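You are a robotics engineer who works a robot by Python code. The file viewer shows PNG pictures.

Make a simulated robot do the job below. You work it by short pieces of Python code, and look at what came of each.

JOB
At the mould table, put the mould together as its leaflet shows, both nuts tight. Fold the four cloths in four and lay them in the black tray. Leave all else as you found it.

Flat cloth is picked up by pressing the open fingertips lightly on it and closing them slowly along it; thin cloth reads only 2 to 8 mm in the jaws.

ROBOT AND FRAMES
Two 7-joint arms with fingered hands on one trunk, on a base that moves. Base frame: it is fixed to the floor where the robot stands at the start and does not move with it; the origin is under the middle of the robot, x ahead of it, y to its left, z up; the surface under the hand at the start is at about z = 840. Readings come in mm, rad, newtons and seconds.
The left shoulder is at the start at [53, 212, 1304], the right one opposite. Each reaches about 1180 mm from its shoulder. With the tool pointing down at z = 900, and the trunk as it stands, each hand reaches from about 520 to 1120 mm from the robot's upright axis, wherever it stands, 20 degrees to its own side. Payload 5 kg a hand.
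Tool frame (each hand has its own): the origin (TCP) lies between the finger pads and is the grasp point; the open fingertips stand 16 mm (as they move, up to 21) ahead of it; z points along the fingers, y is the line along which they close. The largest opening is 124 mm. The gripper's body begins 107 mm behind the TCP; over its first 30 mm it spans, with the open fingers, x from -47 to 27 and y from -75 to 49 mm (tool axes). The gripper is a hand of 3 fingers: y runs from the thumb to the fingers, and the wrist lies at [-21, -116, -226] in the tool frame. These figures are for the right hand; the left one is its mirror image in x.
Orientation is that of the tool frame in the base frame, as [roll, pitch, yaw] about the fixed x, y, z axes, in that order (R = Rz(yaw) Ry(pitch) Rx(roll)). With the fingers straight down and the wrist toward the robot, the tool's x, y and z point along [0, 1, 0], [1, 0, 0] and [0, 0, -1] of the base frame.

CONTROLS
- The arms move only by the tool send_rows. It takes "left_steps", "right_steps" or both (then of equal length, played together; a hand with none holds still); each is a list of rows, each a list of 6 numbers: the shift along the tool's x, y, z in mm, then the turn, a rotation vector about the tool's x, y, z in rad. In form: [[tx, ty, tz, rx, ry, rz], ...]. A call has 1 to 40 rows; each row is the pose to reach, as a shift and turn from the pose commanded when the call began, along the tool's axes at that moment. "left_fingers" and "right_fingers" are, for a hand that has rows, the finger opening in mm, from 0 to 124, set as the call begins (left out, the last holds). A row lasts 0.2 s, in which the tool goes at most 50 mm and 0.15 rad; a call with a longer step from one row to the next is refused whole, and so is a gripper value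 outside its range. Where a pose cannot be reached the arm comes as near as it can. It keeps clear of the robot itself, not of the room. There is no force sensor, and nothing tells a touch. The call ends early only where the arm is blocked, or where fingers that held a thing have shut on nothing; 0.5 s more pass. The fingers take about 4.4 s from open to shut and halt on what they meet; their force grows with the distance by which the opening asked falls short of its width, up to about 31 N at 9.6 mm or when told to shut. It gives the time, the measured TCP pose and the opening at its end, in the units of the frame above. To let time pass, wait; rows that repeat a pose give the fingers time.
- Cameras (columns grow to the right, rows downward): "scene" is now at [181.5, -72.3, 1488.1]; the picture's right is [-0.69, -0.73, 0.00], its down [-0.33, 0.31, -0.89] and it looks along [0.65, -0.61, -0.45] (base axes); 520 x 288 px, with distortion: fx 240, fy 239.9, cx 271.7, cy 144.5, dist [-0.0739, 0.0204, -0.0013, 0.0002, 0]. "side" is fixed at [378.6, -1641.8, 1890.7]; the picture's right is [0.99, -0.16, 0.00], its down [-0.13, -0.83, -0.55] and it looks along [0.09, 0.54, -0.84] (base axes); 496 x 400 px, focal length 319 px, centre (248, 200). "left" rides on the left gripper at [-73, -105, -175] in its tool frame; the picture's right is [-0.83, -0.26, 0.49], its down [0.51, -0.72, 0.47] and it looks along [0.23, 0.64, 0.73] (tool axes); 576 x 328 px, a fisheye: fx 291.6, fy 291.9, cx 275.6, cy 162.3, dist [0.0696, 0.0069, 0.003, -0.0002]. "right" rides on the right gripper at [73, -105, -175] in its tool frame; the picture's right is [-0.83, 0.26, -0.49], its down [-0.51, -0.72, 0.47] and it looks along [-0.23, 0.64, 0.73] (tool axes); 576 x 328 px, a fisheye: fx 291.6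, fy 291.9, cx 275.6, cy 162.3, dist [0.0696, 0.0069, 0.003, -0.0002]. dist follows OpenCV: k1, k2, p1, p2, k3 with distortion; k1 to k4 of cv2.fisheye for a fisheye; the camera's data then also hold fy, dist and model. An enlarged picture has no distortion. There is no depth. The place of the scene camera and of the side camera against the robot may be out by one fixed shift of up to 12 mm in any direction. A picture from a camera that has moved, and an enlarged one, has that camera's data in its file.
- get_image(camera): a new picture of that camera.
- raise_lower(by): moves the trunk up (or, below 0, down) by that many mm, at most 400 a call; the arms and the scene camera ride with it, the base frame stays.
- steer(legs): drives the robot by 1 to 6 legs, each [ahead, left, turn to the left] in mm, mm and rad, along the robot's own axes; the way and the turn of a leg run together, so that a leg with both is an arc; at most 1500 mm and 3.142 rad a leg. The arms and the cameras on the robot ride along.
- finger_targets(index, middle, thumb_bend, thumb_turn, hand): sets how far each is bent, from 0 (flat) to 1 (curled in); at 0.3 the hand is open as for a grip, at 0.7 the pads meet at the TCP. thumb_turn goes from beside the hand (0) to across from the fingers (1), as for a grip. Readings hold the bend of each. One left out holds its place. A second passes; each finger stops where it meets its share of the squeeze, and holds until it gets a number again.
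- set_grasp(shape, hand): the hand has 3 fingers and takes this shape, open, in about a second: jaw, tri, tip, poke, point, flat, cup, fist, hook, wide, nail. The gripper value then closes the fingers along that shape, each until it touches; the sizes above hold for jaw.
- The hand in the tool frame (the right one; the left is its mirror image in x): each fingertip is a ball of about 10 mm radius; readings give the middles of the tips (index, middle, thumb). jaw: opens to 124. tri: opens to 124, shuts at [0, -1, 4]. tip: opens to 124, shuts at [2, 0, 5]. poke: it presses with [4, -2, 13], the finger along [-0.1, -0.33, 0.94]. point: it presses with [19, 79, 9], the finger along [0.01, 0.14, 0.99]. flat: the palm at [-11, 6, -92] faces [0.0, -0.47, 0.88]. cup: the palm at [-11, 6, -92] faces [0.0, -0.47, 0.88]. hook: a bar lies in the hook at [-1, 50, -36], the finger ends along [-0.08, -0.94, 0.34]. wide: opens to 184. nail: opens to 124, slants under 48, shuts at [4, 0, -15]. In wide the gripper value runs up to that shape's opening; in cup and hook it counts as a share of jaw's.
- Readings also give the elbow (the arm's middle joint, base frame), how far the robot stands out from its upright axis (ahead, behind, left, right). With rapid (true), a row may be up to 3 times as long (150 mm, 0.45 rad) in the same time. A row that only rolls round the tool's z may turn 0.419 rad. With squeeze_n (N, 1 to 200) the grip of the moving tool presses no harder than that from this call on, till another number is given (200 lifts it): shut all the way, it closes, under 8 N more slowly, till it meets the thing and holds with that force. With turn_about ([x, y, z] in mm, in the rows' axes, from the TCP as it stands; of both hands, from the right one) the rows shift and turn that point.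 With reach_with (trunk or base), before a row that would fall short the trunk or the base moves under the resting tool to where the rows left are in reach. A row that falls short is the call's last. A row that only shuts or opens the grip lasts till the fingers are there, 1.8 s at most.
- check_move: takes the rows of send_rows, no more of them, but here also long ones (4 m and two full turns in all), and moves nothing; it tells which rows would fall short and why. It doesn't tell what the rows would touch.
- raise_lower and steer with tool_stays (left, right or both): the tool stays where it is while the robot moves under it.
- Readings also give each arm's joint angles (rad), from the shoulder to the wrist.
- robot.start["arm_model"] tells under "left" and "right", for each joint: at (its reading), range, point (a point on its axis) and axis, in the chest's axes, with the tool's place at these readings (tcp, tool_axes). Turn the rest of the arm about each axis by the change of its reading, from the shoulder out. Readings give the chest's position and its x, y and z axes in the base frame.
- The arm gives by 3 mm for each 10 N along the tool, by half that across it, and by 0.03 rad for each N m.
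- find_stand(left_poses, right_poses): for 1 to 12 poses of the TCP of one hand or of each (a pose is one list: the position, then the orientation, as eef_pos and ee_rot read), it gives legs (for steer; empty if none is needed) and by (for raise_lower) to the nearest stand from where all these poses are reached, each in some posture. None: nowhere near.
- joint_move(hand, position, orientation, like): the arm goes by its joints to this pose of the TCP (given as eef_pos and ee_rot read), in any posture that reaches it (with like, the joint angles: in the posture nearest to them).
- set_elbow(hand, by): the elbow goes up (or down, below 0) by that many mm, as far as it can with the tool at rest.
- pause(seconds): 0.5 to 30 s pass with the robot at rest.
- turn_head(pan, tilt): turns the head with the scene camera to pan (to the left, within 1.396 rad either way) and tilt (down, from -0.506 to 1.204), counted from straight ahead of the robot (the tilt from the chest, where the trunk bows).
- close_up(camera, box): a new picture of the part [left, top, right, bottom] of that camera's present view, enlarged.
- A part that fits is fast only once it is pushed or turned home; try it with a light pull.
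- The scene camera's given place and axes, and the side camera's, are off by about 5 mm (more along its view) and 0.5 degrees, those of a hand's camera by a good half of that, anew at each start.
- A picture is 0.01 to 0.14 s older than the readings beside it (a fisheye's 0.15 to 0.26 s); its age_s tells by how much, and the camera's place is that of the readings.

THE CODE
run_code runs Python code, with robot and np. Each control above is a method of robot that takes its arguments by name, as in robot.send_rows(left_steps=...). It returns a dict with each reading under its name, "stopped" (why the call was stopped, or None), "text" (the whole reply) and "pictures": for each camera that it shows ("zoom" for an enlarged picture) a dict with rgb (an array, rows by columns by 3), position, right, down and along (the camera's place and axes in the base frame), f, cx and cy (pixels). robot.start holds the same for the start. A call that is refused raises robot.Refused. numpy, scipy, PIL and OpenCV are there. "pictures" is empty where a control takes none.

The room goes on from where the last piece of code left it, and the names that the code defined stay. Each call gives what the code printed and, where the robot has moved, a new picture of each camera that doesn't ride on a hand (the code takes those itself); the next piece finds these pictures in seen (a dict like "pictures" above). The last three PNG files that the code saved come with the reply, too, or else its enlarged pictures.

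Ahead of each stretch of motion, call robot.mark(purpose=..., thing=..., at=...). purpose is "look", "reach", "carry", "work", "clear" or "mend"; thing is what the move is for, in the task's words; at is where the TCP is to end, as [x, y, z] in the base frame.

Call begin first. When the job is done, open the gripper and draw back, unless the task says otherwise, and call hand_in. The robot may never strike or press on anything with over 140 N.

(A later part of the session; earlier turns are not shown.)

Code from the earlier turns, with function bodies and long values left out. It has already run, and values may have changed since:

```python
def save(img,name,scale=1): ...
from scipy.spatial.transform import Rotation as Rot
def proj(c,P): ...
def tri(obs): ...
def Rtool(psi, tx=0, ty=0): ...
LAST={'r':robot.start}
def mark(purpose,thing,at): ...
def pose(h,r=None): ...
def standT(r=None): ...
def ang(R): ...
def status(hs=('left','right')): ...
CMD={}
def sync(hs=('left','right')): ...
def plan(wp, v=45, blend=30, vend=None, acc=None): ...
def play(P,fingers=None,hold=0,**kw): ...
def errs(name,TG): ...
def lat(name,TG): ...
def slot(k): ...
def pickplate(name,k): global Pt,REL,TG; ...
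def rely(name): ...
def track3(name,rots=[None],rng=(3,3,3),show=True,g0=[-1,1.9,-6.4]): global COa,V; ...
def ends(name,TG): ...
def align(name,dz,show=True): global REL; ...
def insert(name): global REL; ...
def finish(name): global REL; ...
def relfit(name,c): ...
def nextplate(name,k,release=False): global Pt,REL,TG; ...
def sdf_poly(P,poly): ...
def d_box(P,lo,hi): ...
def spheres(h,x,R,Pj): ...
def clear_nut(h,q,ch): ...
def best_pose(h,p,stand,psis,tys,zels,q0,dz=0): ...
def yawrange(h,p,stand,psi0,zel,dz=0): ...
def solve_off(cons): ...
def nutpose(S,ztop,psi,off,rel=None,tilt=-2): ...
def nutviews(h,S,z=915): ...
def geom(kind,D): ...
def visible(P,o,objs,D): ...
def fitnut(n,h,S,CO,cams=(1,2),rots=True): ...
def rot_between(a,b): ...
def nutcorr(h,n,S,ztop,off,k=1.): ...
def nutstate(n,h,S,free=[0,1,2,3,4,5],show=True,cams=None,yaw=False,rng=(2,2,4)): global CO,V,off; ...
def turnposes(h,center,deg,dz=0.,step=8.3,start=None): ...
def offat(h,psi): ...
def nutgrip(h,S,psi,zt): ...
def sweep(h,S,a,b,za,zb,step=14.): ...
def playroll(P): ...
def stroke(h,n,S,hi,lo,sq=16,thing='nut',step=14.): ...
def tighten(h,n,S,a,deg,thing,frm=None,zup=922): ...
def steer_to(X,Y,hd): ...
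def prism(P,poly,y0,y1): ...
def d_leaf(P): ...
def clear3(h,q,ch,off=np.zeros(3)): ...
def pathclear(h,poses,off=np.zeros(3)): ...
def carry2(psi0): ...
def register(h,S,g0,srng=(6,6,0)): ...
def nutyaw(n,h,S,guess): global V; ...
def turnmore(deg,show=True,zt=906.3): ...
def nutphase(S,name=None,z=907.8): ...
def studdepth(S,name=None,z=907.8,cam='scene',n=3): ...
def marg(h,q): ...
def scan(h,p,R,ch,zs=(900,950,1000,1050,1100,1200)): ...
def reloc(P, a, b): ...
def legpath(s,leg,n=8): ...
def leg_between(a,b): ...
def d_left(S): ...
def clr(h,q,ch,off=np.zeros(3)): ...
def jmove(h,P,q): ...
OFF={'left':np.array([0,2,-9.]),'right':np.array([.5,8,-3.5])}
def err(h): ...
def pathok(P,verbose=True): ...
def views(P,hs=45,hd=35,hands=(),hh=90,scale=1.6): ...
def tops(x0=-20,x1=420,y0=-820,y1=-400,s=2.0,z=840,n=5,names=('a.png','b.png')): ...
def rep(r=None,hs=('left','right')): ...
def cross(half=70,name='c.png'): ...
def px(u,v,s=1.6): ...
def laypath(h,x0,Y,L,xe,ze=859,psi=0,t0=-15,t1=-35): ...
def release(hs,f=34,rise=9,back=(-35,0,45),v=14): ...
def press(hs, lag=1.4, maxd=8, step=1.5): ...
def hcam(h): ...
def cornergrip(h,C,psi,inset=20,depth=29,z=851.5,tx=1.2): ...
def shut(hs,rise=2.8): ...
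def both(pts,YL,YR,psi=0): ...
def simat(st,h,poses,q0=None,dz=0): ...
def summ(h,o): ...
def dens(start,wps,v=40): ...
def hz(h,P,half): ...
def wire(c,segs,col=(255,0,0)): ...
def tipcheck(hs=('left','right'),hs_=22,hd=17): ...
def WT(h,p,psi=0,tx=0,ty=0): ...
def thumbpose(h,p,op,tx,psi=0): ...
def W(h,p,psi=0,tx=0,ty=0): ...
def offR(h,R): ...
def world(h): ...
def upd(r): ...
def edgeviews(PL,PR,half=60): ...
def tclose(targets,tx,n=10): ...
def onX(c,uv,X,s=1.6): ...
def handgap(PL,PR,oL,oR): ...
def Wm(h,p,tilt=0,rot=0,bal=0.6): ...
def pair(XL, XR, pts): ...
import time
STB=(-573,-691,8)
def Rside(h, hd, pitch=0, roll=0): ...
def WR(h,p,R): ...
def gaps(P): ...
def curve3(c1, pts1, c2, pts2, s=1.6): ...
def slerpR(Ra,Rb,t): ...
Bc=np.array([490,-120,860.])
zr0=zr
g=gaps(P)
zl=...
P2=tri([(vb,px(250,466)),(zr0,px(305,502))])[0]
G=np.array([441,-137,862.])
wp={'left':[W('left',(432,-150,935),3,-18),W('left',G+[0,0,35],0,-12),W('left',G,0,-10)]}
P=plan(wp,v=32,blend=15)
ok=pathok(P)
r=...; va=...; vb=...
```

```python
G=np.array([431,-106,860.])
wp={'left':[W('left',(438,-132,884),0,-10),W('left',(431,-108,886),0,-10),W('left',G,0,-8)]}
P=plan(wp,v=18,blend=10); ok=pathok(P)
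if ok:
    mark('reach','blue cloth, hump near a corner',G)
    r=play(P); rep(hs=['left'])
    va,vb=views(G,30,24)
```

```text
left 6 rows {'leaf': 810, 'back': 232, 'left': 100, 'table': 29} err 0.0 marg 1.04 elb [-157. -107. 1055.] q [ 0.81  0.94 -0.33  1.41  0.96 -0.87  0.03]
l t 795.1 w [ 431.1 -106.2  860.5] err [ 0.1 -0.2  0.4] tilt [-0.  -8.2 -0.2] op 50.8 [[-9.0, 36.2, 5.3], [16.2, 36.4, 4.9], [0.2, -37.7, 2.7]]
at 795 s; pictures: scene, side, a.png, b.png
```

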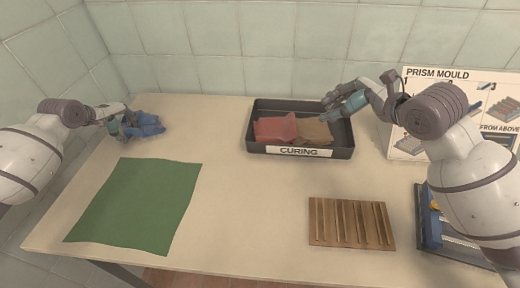

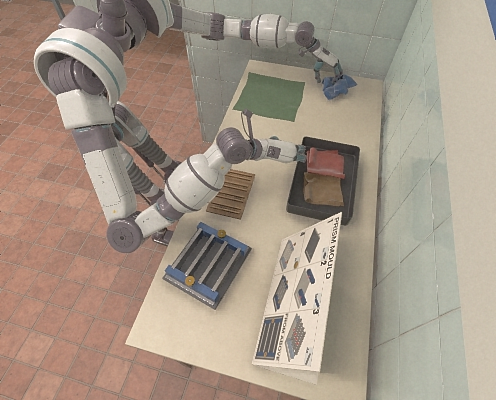

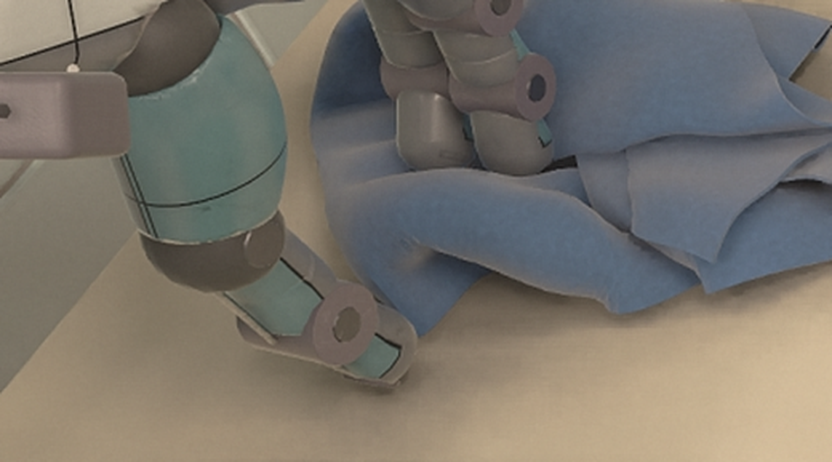

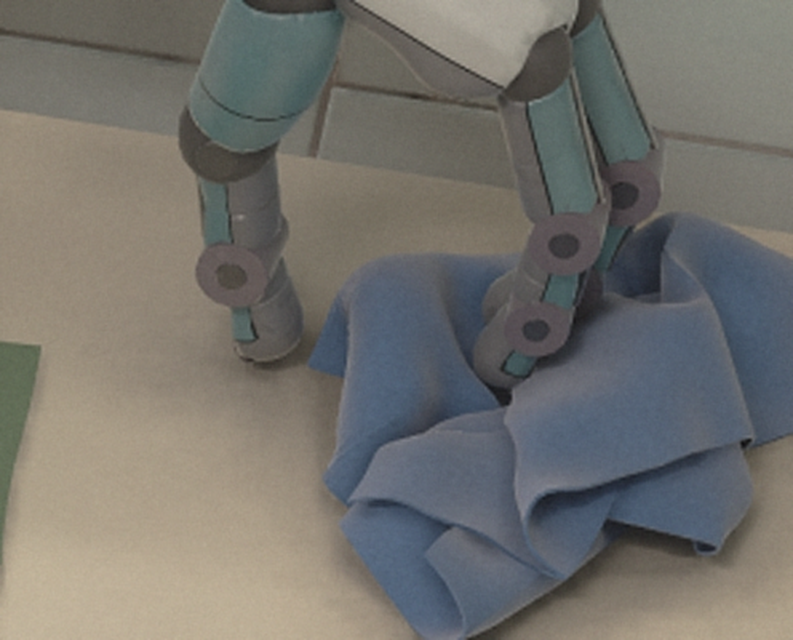

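```python
mark('work','blue cloth, pinch',G)
r=play({'left':[CMD['left']]},{'left':0}); rep(hs=['left'])
if r['left_opening']>8: r=play({'left':[CMD['left']]}); rep(hs=['left'])
tg=reloc(W('left',(200,-470,1280),0,-30),STB,standT()); print(tg[0],ang(tg[1]))
wp={'left':[W('left',(445,-130,980),0,-14),W('left',(460,-230,1170),-2,-24),W('left',(450,-400,1275),-4,-30),tg]}
P=plan(wp,v=42); ok=pathok(P); print(min(gaps(P)))
if ok:
    mark('carry','blue cloth, hanging, to the clear part of the table',(200,-470,1280))
    n=len(P['left']); k=int(np.argmax([p[0][2]>1000 for p in P['left']]))
    r=play(P); rep()
```

```text
l t 798.0 w [ 431.1 -106.1  860.9] err [ 0.1 -0.1  0.8] tilt [-0.  -8.3 -0.2] op 0.0 [[-11.3, 7.3, 6.7], [17.1, 1.9, 4.7], [-0.9, -10.3, 4.1]]
[ 444.24 -569.97 1285.27] [ -5.83 -30.     0.  ]
left 19 rows {'leaf': 495, 'back': 227, 'left': 102, 'table': 44} err 0.0 marg 0.48 elb [  72. -254. 1114.] q [ 1.4   0.53 -0.59  2.03  0.45 -1.52  0.66]
229
l t 802.5 w [ 444.  -568.4 1280.5] err [ 0.2 -0.5  0.5] tilt [ -5.8 -29.9   0.1] op 0.0 [[-10.0, 7.7, 5.9], [18.2, 0.3, 4.4], [-1.3, -9.1, 3.8]]
r t 802.5 w [ 350.2 -790.  1064.8] err [ 0.2 -0.  -0.2] tilt [-12.2   0.   49.9] op 37.4 [[9.1, 30.5, 4.5], [-15.0, 29.6, 4.2], [0.1, -31.3, 3.9]]
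at 803 s; pictures: scene, side
```

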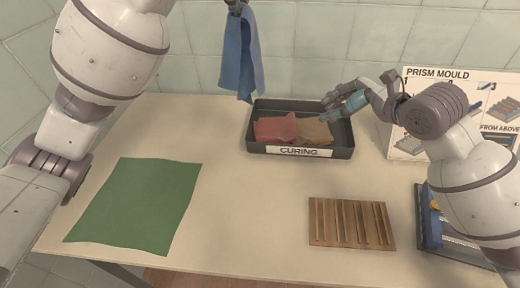

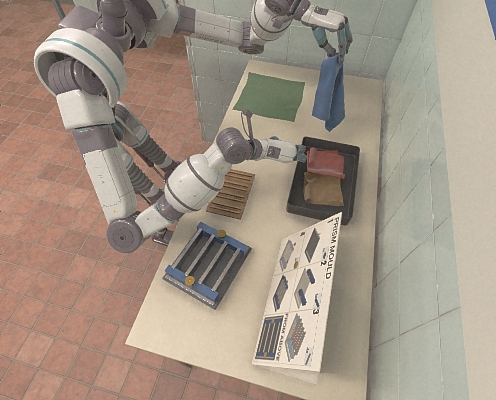

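```python
r=upd(robot.steer(legs=[steer_to(-565,-690,8)])); sync(); print(r['stopped']); status()
va,vb=views(world('left')+[0,0,-200],85,75)
zr=hz('right',world('left')+[0,-30,-230],130); save(zr['rgb'],'c.png',1.6)
```

```text
None
t 808.1 stand [-561.32 -689.12    8.7 ] chest [-526.94 -681.98 1310.1 ]
left [ 207.55 -467.06 1284.9 ] [  0.29 -29.83   0.1 ] open 0.0 jaw q [ 1.4   0.53 -0.59  2.03  0.45 -1.52  0.65] elb [-197. -194. 1114.]
right [ 137.98 -703.69 1067.8 ] [-6.09 -0.02 49.9 ] open 37.5 jaw q [ 0.76  0.66 -0.3   2.17  0.76 -1.16  1.27] elb [ -260. -1145.   961.]
at 812 s; pictures: scene, side, a.png, b.png, c.png
```

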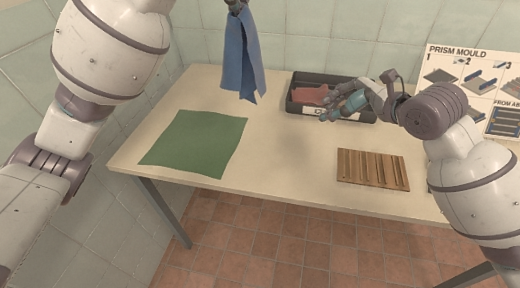

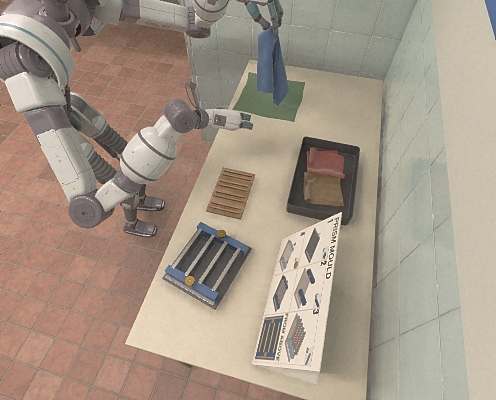

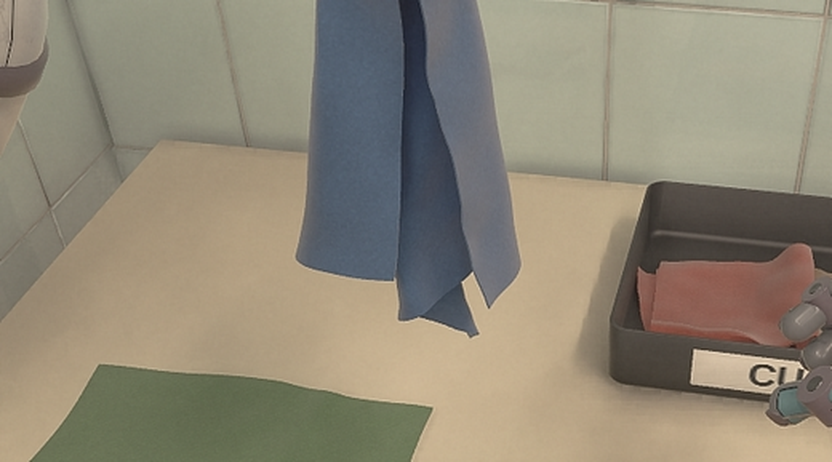

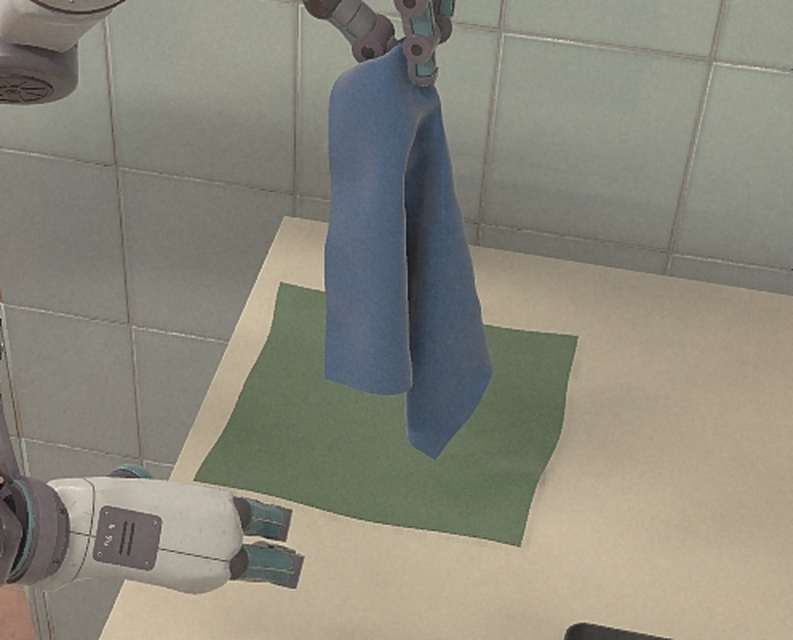

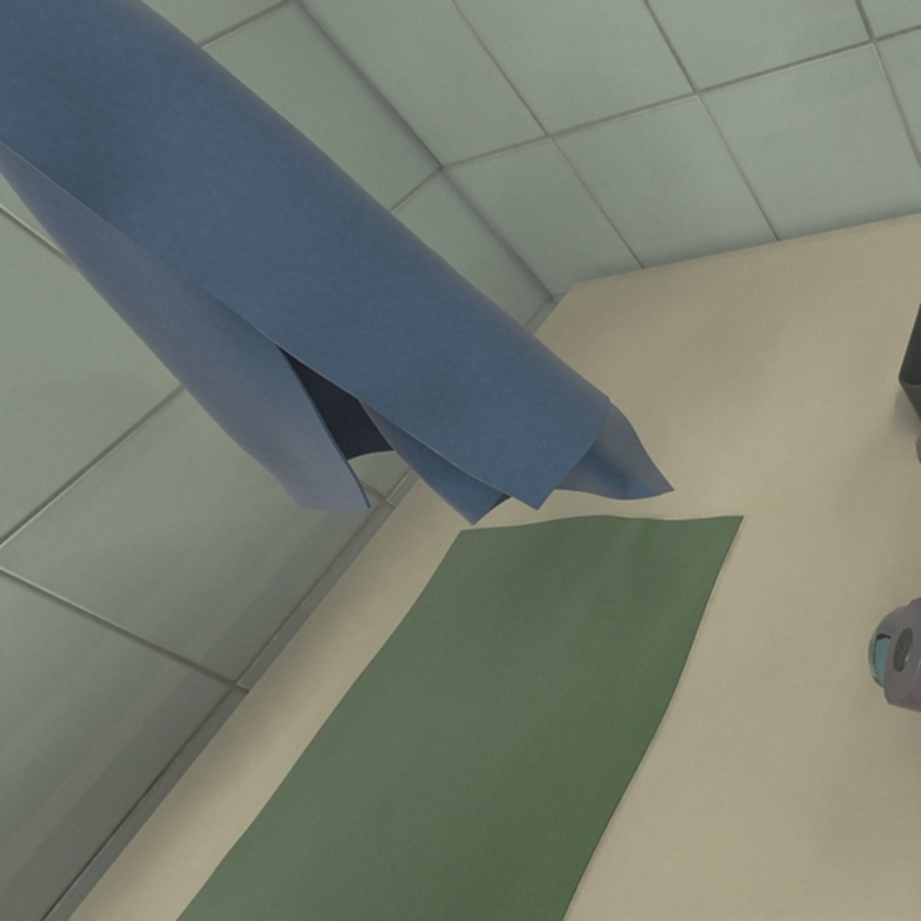

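```python
print('B1',tri([(va,px(490,309)),(vb,px(325,379)),(zr,px(538,509))]))
print('B1 fold',tri([(va,px(521,266)),(vb,px(411,388)),(zr,px(610,400))]))
print('B2',tri([(va,px(394,280)),(zr,px(370,509))]))
print('B2 fold',tri([(va,px(296,263)),(zr,px(300,506))]))
print('pleat',tri([(va,px(401,321)),(zr,px(473,524))]))
print('low',tri([(va,px(474,338)),(vb,px(435,458)),(zr,px(674,490))]))
E=curve3(va,[(472,270),(460,220),(450,150)],zr,[(538,509),(440,455),(360,402),(280,347),(150,252),(0,142)])
E=curve3(va,[(398,240),(401,180)],zr,[(370,509),(348,460),(320,410),(283,350)])
```

```text
B1 (array([ 165.74, -518.82, 1059.06]), array([3.62, 1.28, 2.64]))
B1 fold (array([ 227.6 , -518.19, 1055.65]), array([4.82, 6.19, 2.26]))
B2 (array([ 153.08, -465.29, 1082.2 ]), array([2.12, 2.12]))
B2 fold (array([ 165.29, -400.99, 1075.75]), array([3.88, 3.88]))
pleat (array([ 176.01, -457.75, 1037.72]), array([0.99, 0.99]))
low (array([ 248.33, -482.42,  970.15]), array([4.77, 1.17, 5.85]))
(472, 270) [ 163.6 -508.7 1089.7] [0.1 0.1]
(460, 220) [ 160.9 -504.6 1123. ] [0.1 0.1]
(450, 150) [ 157.7 -503.  1165.5] [0.1 0.1]
(398, 240) [ 163.1 -466.9 1104.7] [0. 0.]
(401, 180) [ 174.  -468.8 1135.9] [0. 0.]
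at 812 s; pictures: none, as the robot has not moved
```

```python
for psi in (35,45):
    Rr=Rside('right',psi+5,18)
    c=np.array([200,-480,1280.]); B1=c+Rot.from_euler('z',psi,degrees=True).apply([-41,-54,-221])
    wp={'left':[W('left',c,psi,-30)],'right':[WR('right',B1+[0,0,22]-60*Rr[:,2],Rr)]}
    P=plan(wp,v=25); print(psi,B1.round(),pathok(P),min(gaps(P)))
```

```text
left 13 rows {'leaf': 623, 'back': 486, 'left': 212, 'table': 364} err 19.2 marg 0.01 elb [-131. -275. 1143.] q [ 1.53  0.33 -0.8   1.95 -0.05 -2.    0.96]
right 13 rows {'leaf': 390, 'back': 531, 'left': 636, 'table': 224} err 0.0 marg 0.24 elb [-323. -870.  849.] q [ 0.63  0.04 -0.49  2.2  -0.54 -1.28  1.89]
35 [ 197. -548. 1059.] False 65
left 12 rows {'leaf': 594, 'back': 484, 'left': 213, 'table': 316} err 67.3 marg 0.01 elb [-120. -361. 1097.] q [ 1.43  0.14 -0.66  1.87 -0.41 -2.    0.78]
right 12 rows {'leaf': 389, 'back': 529, 'left': 650, 'table': 224} err 0.0 marg 0.28 elb [-307. -908.  855.] q [ 0.65  0.12 -0.4   2.19 -0.25 -1.17  1.77]
45 [ 209. -547. 1059.] False 45
at 813 s; pictures: scene, side
```

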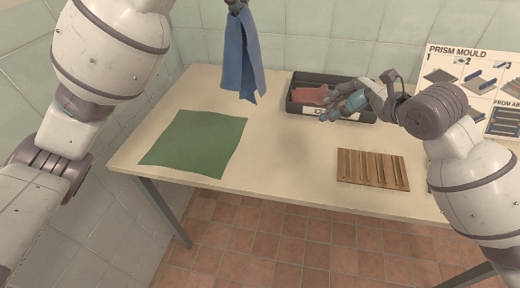

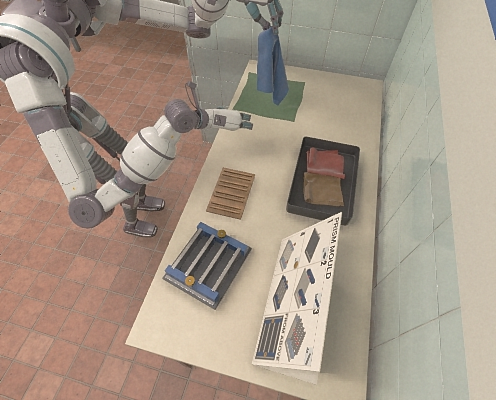

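```python
for psi,c,tl in [(30,(230,-500,1225),-32),(30,(230,-500,1225),-40),(22,(230,-520,1235),-32)]:
    Rr=Rside('right',psi+8,18); c=np.array(c,float)
    B1=c+Rot.from_euler('z',psi,degrees=True).apply([-41,-54,-221])
    wp={'left':[W('left',c,psi,tl)],'right':[WR('right',B1+[0,0,22]-60*Rr[:,2],Rr)]}
    P=plan(wp,v=25); print(psi,B1.round(),pathok(P),min(gaps(P)))
```

```text
left 14 rows {'leaf': 582, 'back': 469, 'left': 212, 'table': 316} err 0.0 marg 0.14 elb [-148. -280. 1102.] q [ 1.43  0.33 -0.83  1.92 -0.1  -1.86  0.97]
right 14 rows {'leaf': 388, 'back': 530, 'left': 652, 'table': 188} err 0.0 marg 0.28 elb [-363. -863.  838.] q [ 0.54  0.01 -0.42  2.12 -0.58 -1.12  1.9 ]
30 [ 221. -567. 1004.] True 70
left 14 rows {'leaf': 574, 'back': 477, 'left': 212, 'table': 291} err 0.0 marg 0.21 elb [-160. -275. 1084.] q [ 1.39  0.35 -0.86  1.96 -0.24 -1.79  0.98]
right 14 rows {'leaf': 388, 'back': 530, 'left': 652, 'table': 188} err 0.0 marg 0.28 elb [-363. -863.  838.] q [ 0.54  0.01 -0.42  2.12 -0.58 -1.12  1.9 ]
30 [ 221. -567. 1004.] True 51
left 16 rows {'leaf': 596, 'back': 468, 'left': 212, 'table': 320} err 0.0 marg 0.23 elb [-150. -275. 1101.] q [ 1.43  0.34 -0.8   1.95 -0.01 -1.78  0.92]
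right 16 rows {'leaf': 388, 'back': 530, 'left': 642, 'table': 198} err 0.0 marg 0.25 elb [-365. -849.  838.] q [ 0.54 -0.01 -0.47  2.14 -0.75 -1.24  1.99]
22 [ 212. -585. 1014.] True 63
at 813 s; pictures: scene, side
```

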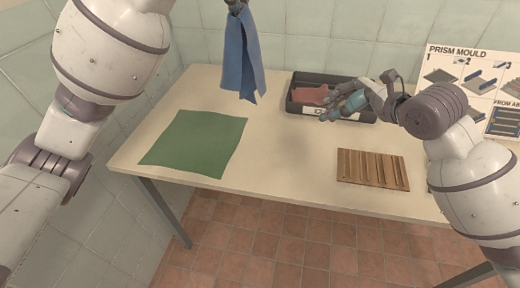

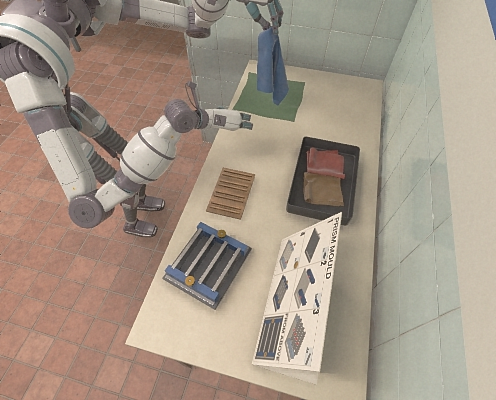

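```python
psi=30; c=np.array([230,-495,1228.]); Rr=Rside('right',46,18)
B1=c+Rot.from_euler('z',psi,degrees=True).apply([-41,-54,-221])
wp={'left':[W('left',c,psi,-32)],'right':[WR('right',B1+[0,0,22]-62*Rr[:,2],Rr)]}
P=plan(wp,v=25); ok=pathok(P)
if ok:
    mark('reach','blue cloth, hanging corner',B1+[0,0,22])
    r=play(P,{'right':36}); rep()
    time.sleep(1.0)
    va,vb=views(B1+[5,15,25],36,30)
    zr=hz('right',B1+[5,15,25],80); save(zr['rgb'],'c.png',1.6)
```

```text
left 12 rows {'leaf': 586, 'back': 469, 'left': 212, 'table': 318} err 0.0 marg 0.14 elb [-149. -277. 1103.] q [ 1.43  0.34 -0.82  1.92 -0.09 -1.86  0.97]
right 12 rows {'leaf': 388, 'back': 527, 'left': 661, 'table': 191} err 0.0 marg 0.3 elb [-352. -894.  840.] q [ 0.55  0.08 -0.37  2.14 -0.36 -1.06  1.8 ]
l t 815.5 w [ 229.5 -495.  1228.8] err [-0.5  0.   0.8] tilt [ 29.7 -32.1   0. ] op 0.0 [[-10.0, 7.7, 5.9], [18.2, 0.3, 4.4], [-1.3, -9.1, 3.8]]
r t 815.5 w [ 179.1 -604.7 1048.6] err [-1.4 -0.   0.4] tilt [-43.7  -0.   71.8] op 35.1 [[7.3, 27.6, 4.9], [-15.0, 28.0, 4.8], [-0.2, -28.8, 4.9]]
at 818 s; pictures: scene, side, a.png, b.png, c.png
```

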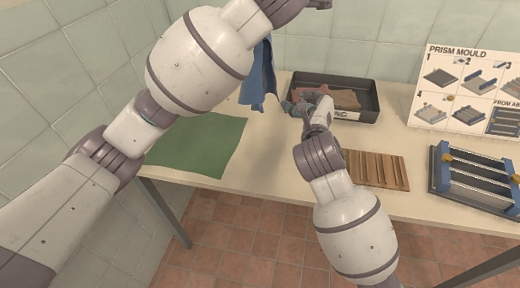

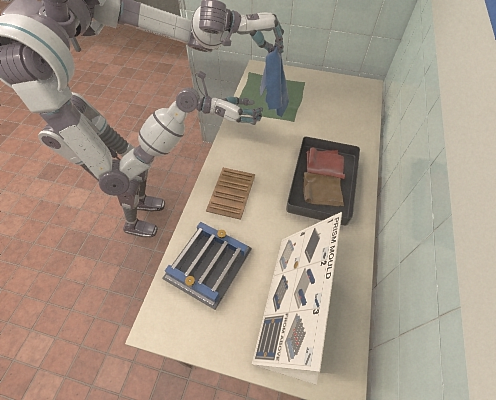

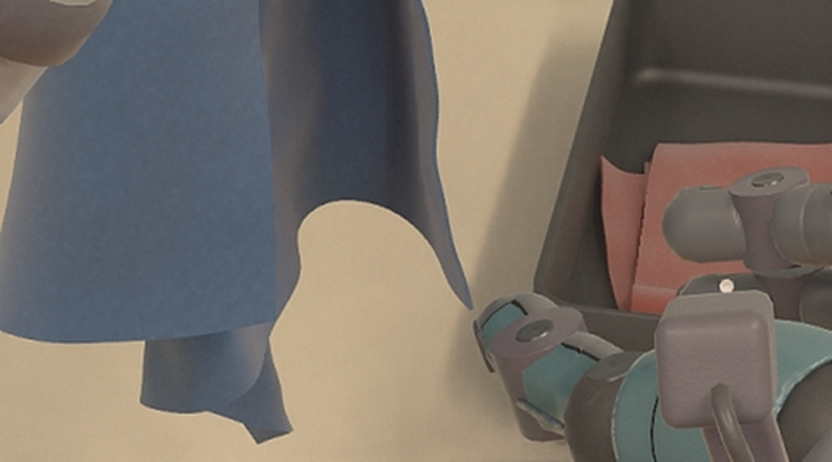

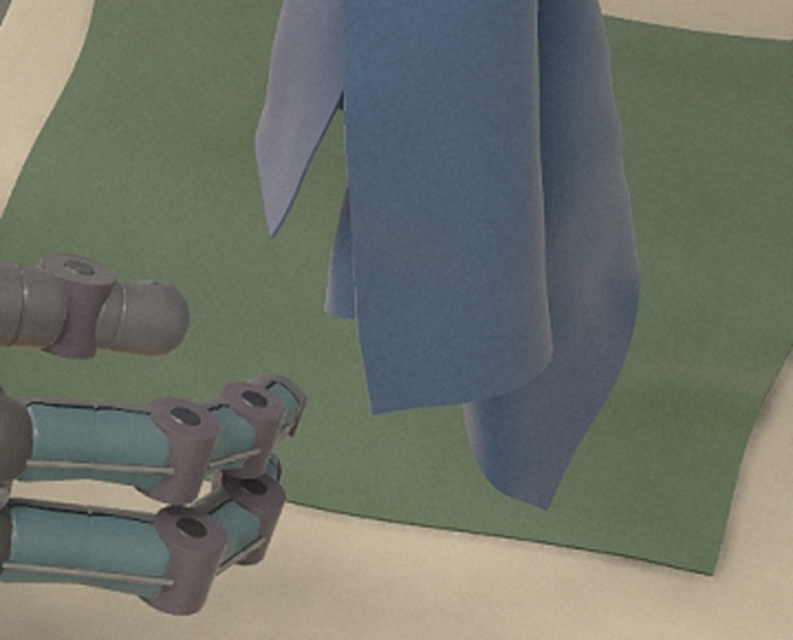

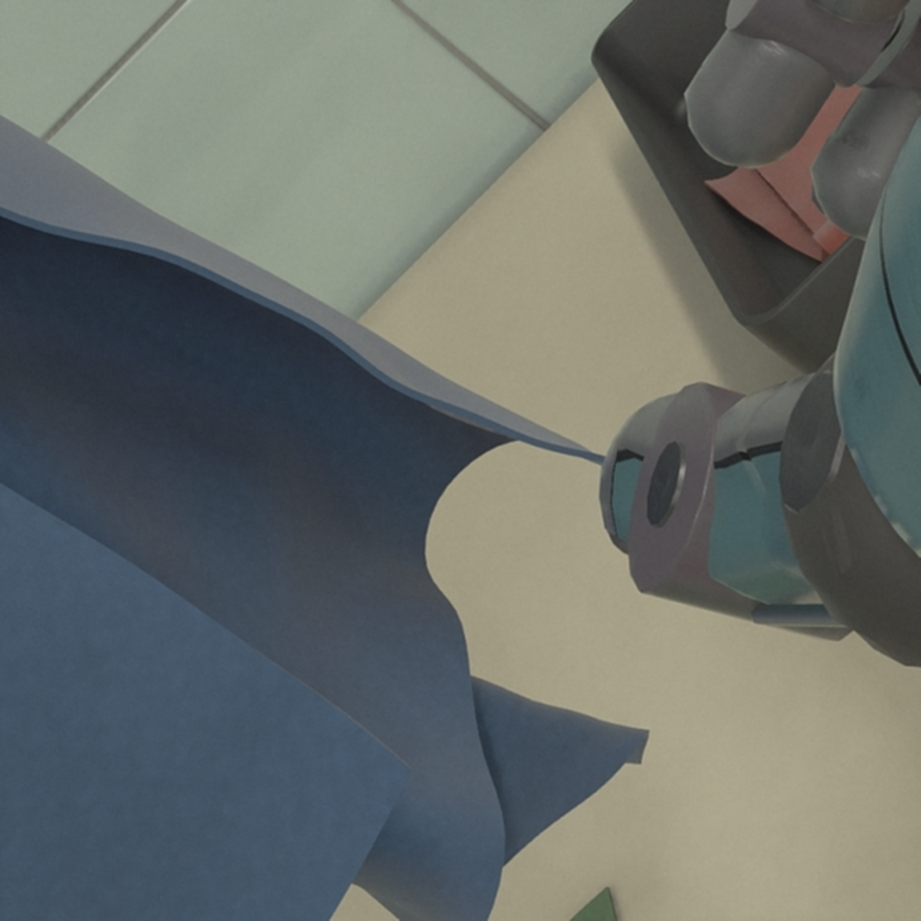

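```python
va,vb=views(B1+[5,15,25],36,30)
```

```text
at 818 s; pictures: a.png, b.png
```

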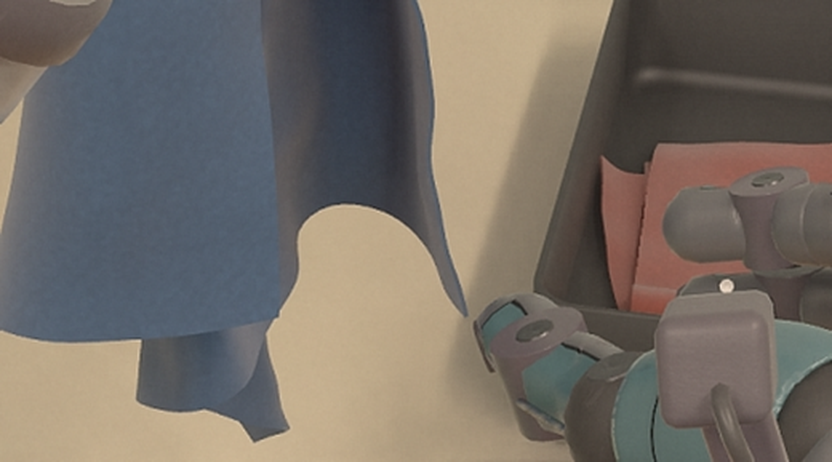

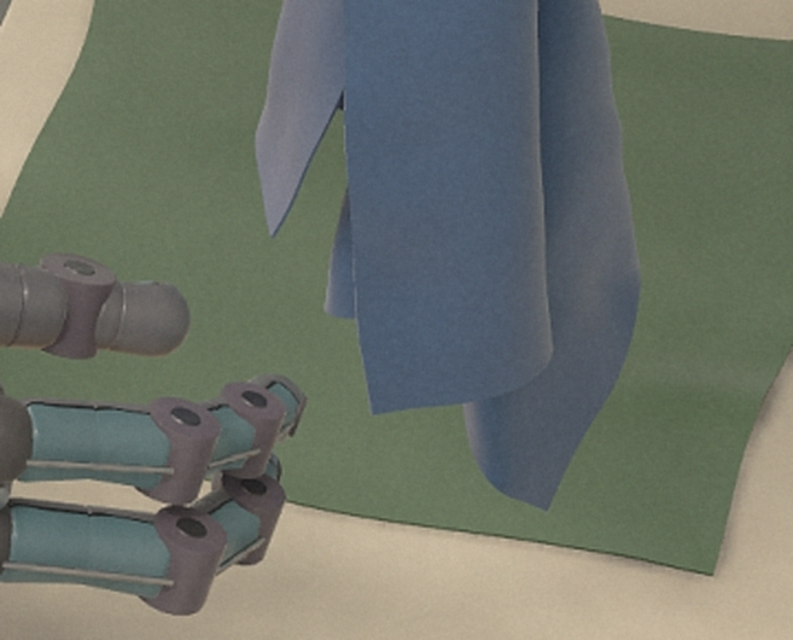

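```python
B,e=tri([(va,px(466,316)),(vb,px(372,414))]); print('B',B.round(1),e.round(1))
E1=curve3(vb,[(420,409),(470,402),(520,388)],va,[(466,316),(445,285),(425,245),(390,215),(345,204)])
E2=curve3(vb,[(363,360),(356,300),(350,200)],va,[(466,316),(455,275),(440,215),(432,150),(433,100),(426,30)])
print('thumb seen',tri([(va,px(518,335)),(vb,px(155,316))]),'told',world('right')+pose('right')[1]@np.array(LAST['r']['right_fingertips'][2]))
```

```text
B [ 223.7 -561.9 1008.4] [0.6 0.6]
(420, 409) [ 236.9 -554.6 1006.5] [0. 0.]
(470, 402) [ 250.9 -547.2 1006.1] [0. 0.]
(520, 388) [ 264.4 -537.  1006. ] [0. 0.]
(363, 360) [ 219.  -559.3 1025.2] [0.1 0.1]
(356, 300) [ 215.2 -556.3 1044.7] [0.1 0.1]
(350, 200) [ 211.1 -554.6 1078.7] [0. 0.]
thumb seen (array([ 161.11, -585.67, 1051.65]), array([0.92, 0.92])) told [ 161.48 -581.48 1046.87]
at 818 s; pictures: none, as the robot has not moved
```

```python
Rr=Rside('right',40,12); G=np.array([233,-549.5,1025.5])
wp={'right':[WR('right',G-36*Rr[:,2],Rr),WR('right',G,Rr)]}
P=plan(wp,v=20,blend=12); ok=pathok(P); print(min(gaps(P)))
if ok:
    r=play(P); rep(hs=['right'])
    va,vb=views(G,30,26)
    zr=hz('right',G,65); save(zr['rgb'],'c.png',1.6)
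```

```text
right 6 rows {'leaf': 429, 'back': 482, 'left': 601, 'table': 138} err 0.0 marg 0.4 elb [-323. -856.  850.] q [ 0.63  0.01 -0.47  1.9  -0.65 -0.95  2.11]
88
r t 819.7 w [ 231.9 -550.5 1025.1] err [-1.1 -1.  -0.4] tilt [-50.   -0.2  77.9] op 35.1 [[7.3, 27.6, 4.9], [-15.0, 28.0, 4.8], [-0.2, -28.8, 4.9]]
at 820 s; pictures: scene, side, a.png, b.png, c.png
```

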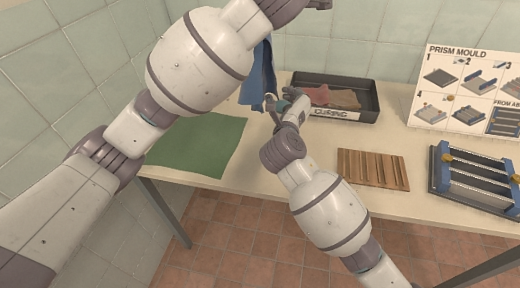

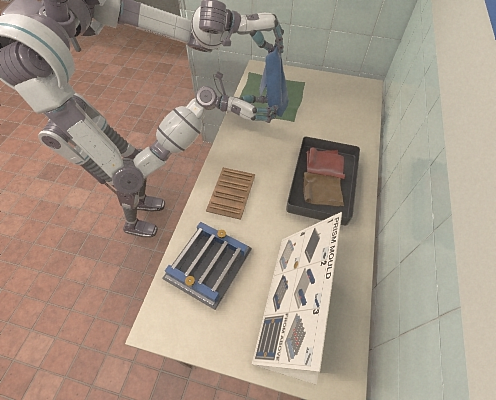

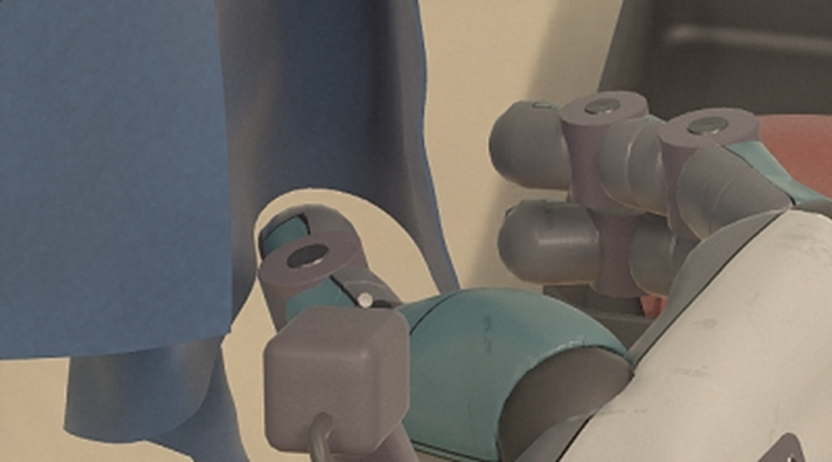

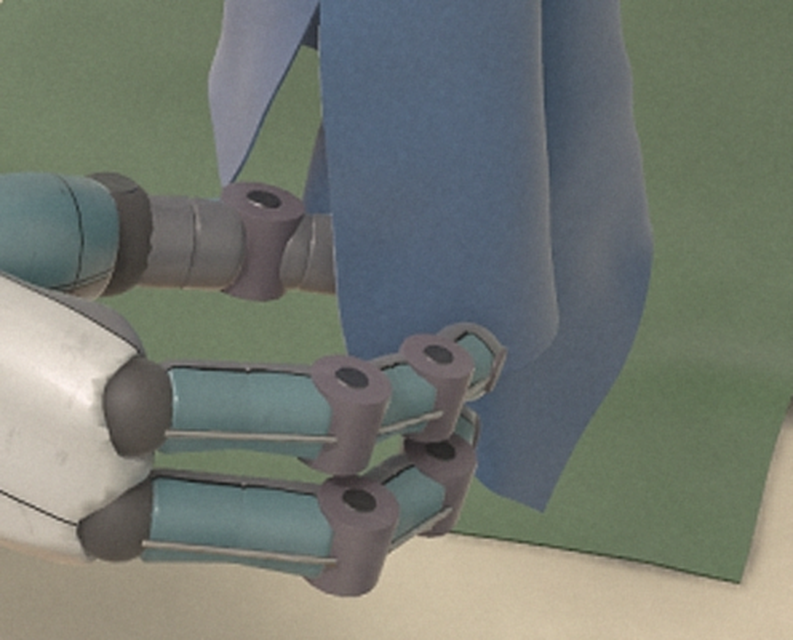

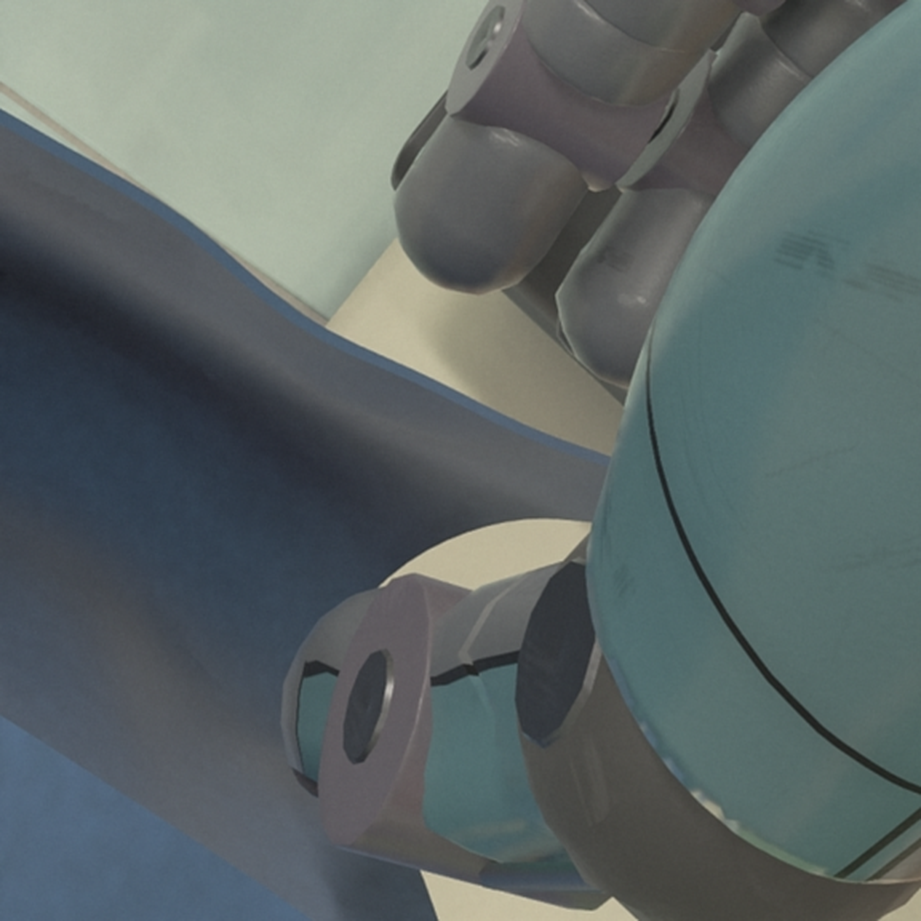

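```python
mark('work','blue cloth, pinch the hanging corner',G)
r=play({'right':[CMD['right']]},{'right':0}); rep(hs=['right'])
if r['right_opening']>6: r=play({'right':[CMD['right']]}); rep(hs=['right'])
RLs=Rside('left',-62,18); RRe=Rtool(-4,-26,0)
wp={'left':[WR('left',(225,-480,1140),slerpR(CMD['left'][1],RLs,.45)),WR('left',(205,-515,1075),slerpR(CMD['left'][1],RLs,.8)),WR('left',(190,-568,1050),RLs)],
    'right':[WR('right',(225,-660,1100),slerpR(CMD['right'][1],RRe,.45)),WR('right',(212,-672,1185),slerpR(CMD['right'][1],RRe,.8)),WR('right',(205,-655,1228),RRe)]}
P=plan(wp,v=34); ok=pathok(P); print(gaps(P),[round(np.linalg.norm(a[0]+OFF['left']-b[0]-OFF['right'])) for a,b in zip(P['left'],P['right'])])
va,vb=views(G,30,26)
```

```text
r t 821.4 w [ 231.8 -550.6 1025.2] err [-1.2 -1.1 -0.3] tilt [-50.   -0.2  77.9] op 0.0 [[8.2, 7.6, 5.5], [-14.8, 6.2, 6.1], [-0.8, -10.6, 4.8]]
left 16 rows {'leaf': 547, 'back': 470, 'left': 269, 'table': 186} err 0.0 marg 0.17 elb [-378. -313.  880.] q [ 0.7   0.3  -0.32  1.99  0.54 -0.86  1.31]
right 16 rows {'leaf': 398, 'back': 478, 'left': 608, 'table': 149} err 0.0 marg 0.16 elb [  -53. -1036.  1138.] q [ 1.49  0.51 -0.85  2.07  0.24 -1.85  1.03]
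[89, 87, 91, 83, 74, 66, 67, 65, 63, 68, 81, 97, 109, 119, 130, 137] [202, 189, 177, 170, 168, 172, 178, 177, 172, 172, 177, 184, 186, 187, 192, 195]
at 824 s; pictures: scene, side, a.png, b.png
```

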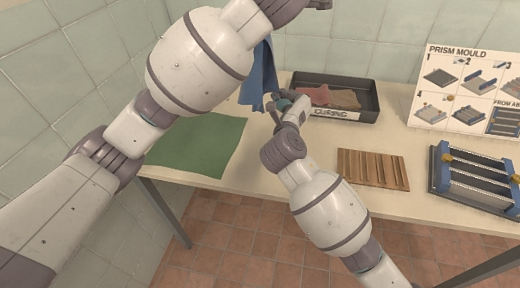

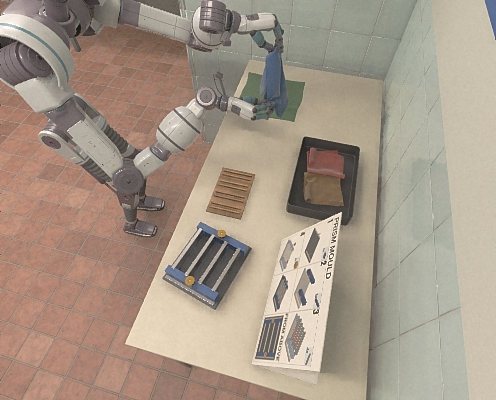

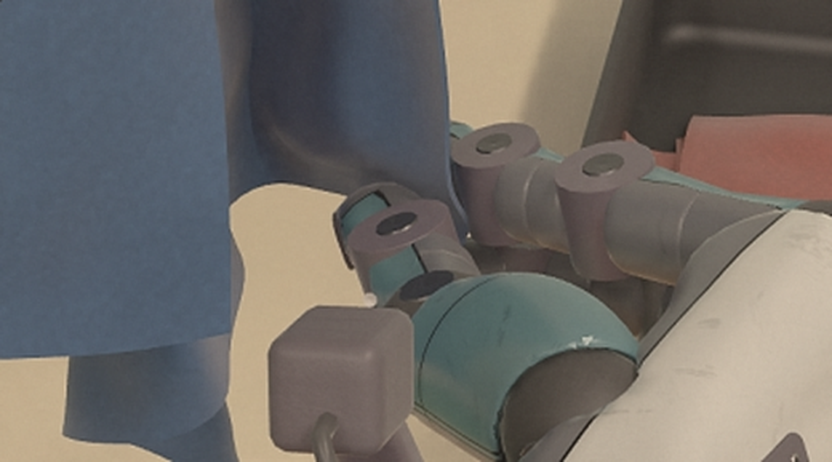

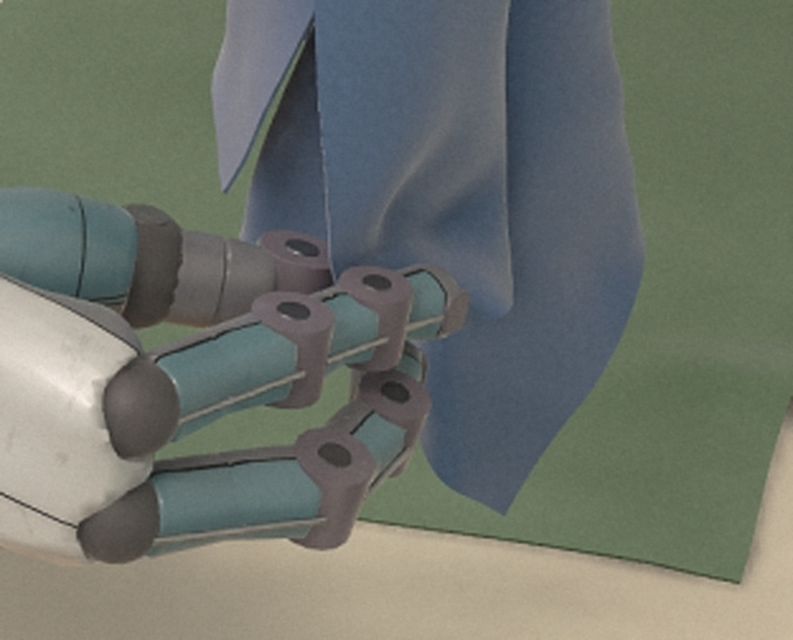

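```python
mark('work','blue cloth, hang it from one corner',(205,-655,1228))
r=play(P); rep()
va,vb=views((190,-600,1070),75,65)
zl=hz('left',world('left'),100); save(zl['rgb'],'c.png',1.6)
```

```text
l t 827.8 w [ 189.1 -568.2 1050.4] err [-0.9 -0.2  0.4] tilt [ 28.1  -0.2 -71.9] op 0.0 [[-9.8, 6.9, 5.8], [18.2, 0.3, 4.4], [-1.3, -9.1, 3.8]]
r t 827.8 w [ 204.5 -655.7 1228.1] err [-0.5 -0.7  0.1] tilt [ -4.  -26.    0.1] op 0.0 [[9.6, 4.0, 5.0], [-15.0, 2.1, 3.0], [-3.3, -9.6, 4.2]]
at 831 s; pictures: scene, side, a.png, b.png, c.png
```

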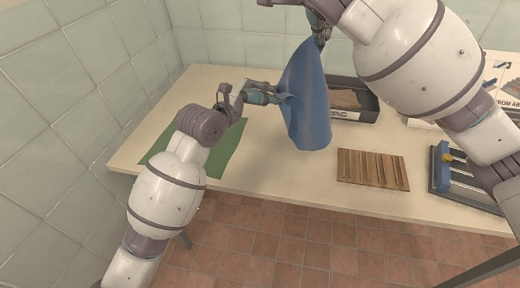

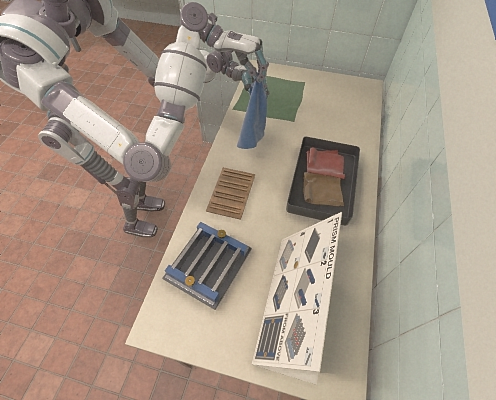

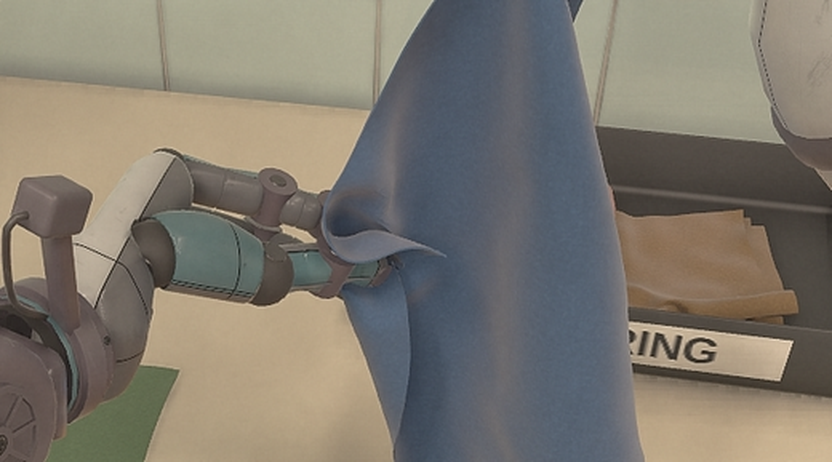

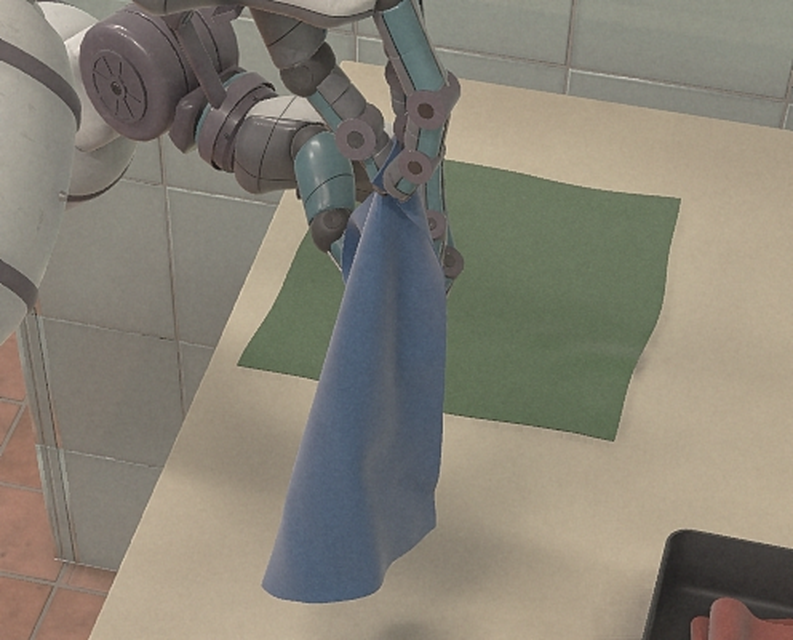

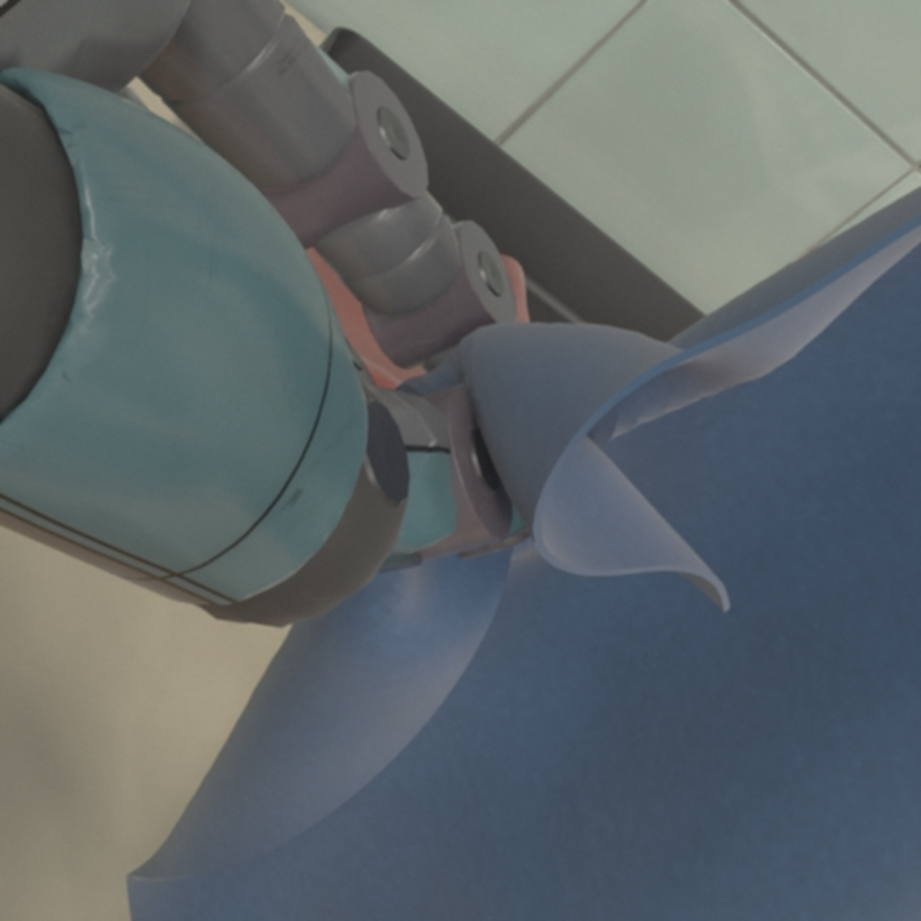

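```python
mark('work','blue cloth, let the left corner drop free',world('left')-50*pose('left')[1][:,2])
r=play({'left':[CMD['left']]*3},{'left':38})
wp={'left':[WR('left',world('left')-52*pose('left')[1][:,2]+[-4,0,-22],RLs)]}
r=play(plan(wp,v=20)); rep()
time.sleep(1.0)
va,vb=views((190,-600,1020),55,48)
zl=hz('left',(190,-600,1010),95); save(zl['rgb'],'c.png',1.6)
```

```text
l t 834.8 w [ 161.2 -524.1 1044.9] err [-0.7  0.5  0.2] tilt [ 28.1  -0.2 -71.8] op 38.1 [[-7.8, 28.8, 4.5], [15.9, 27.5, 3.5], [-0.1, -30.7, 2.5]]
r t 834.8 w [ 204.4 -655.5 1228.2] err [-0.6 -0.5  0.2] tilt [ -3.9 -26.    0.1] op 0.0 [[10.3, 3.3, 5.0], [-14.0, 3.3, 3.7], [-3.6, -10.4, 3.6]]
at 839 s; pictures: scene, side, a.png, b.png, c.png
```

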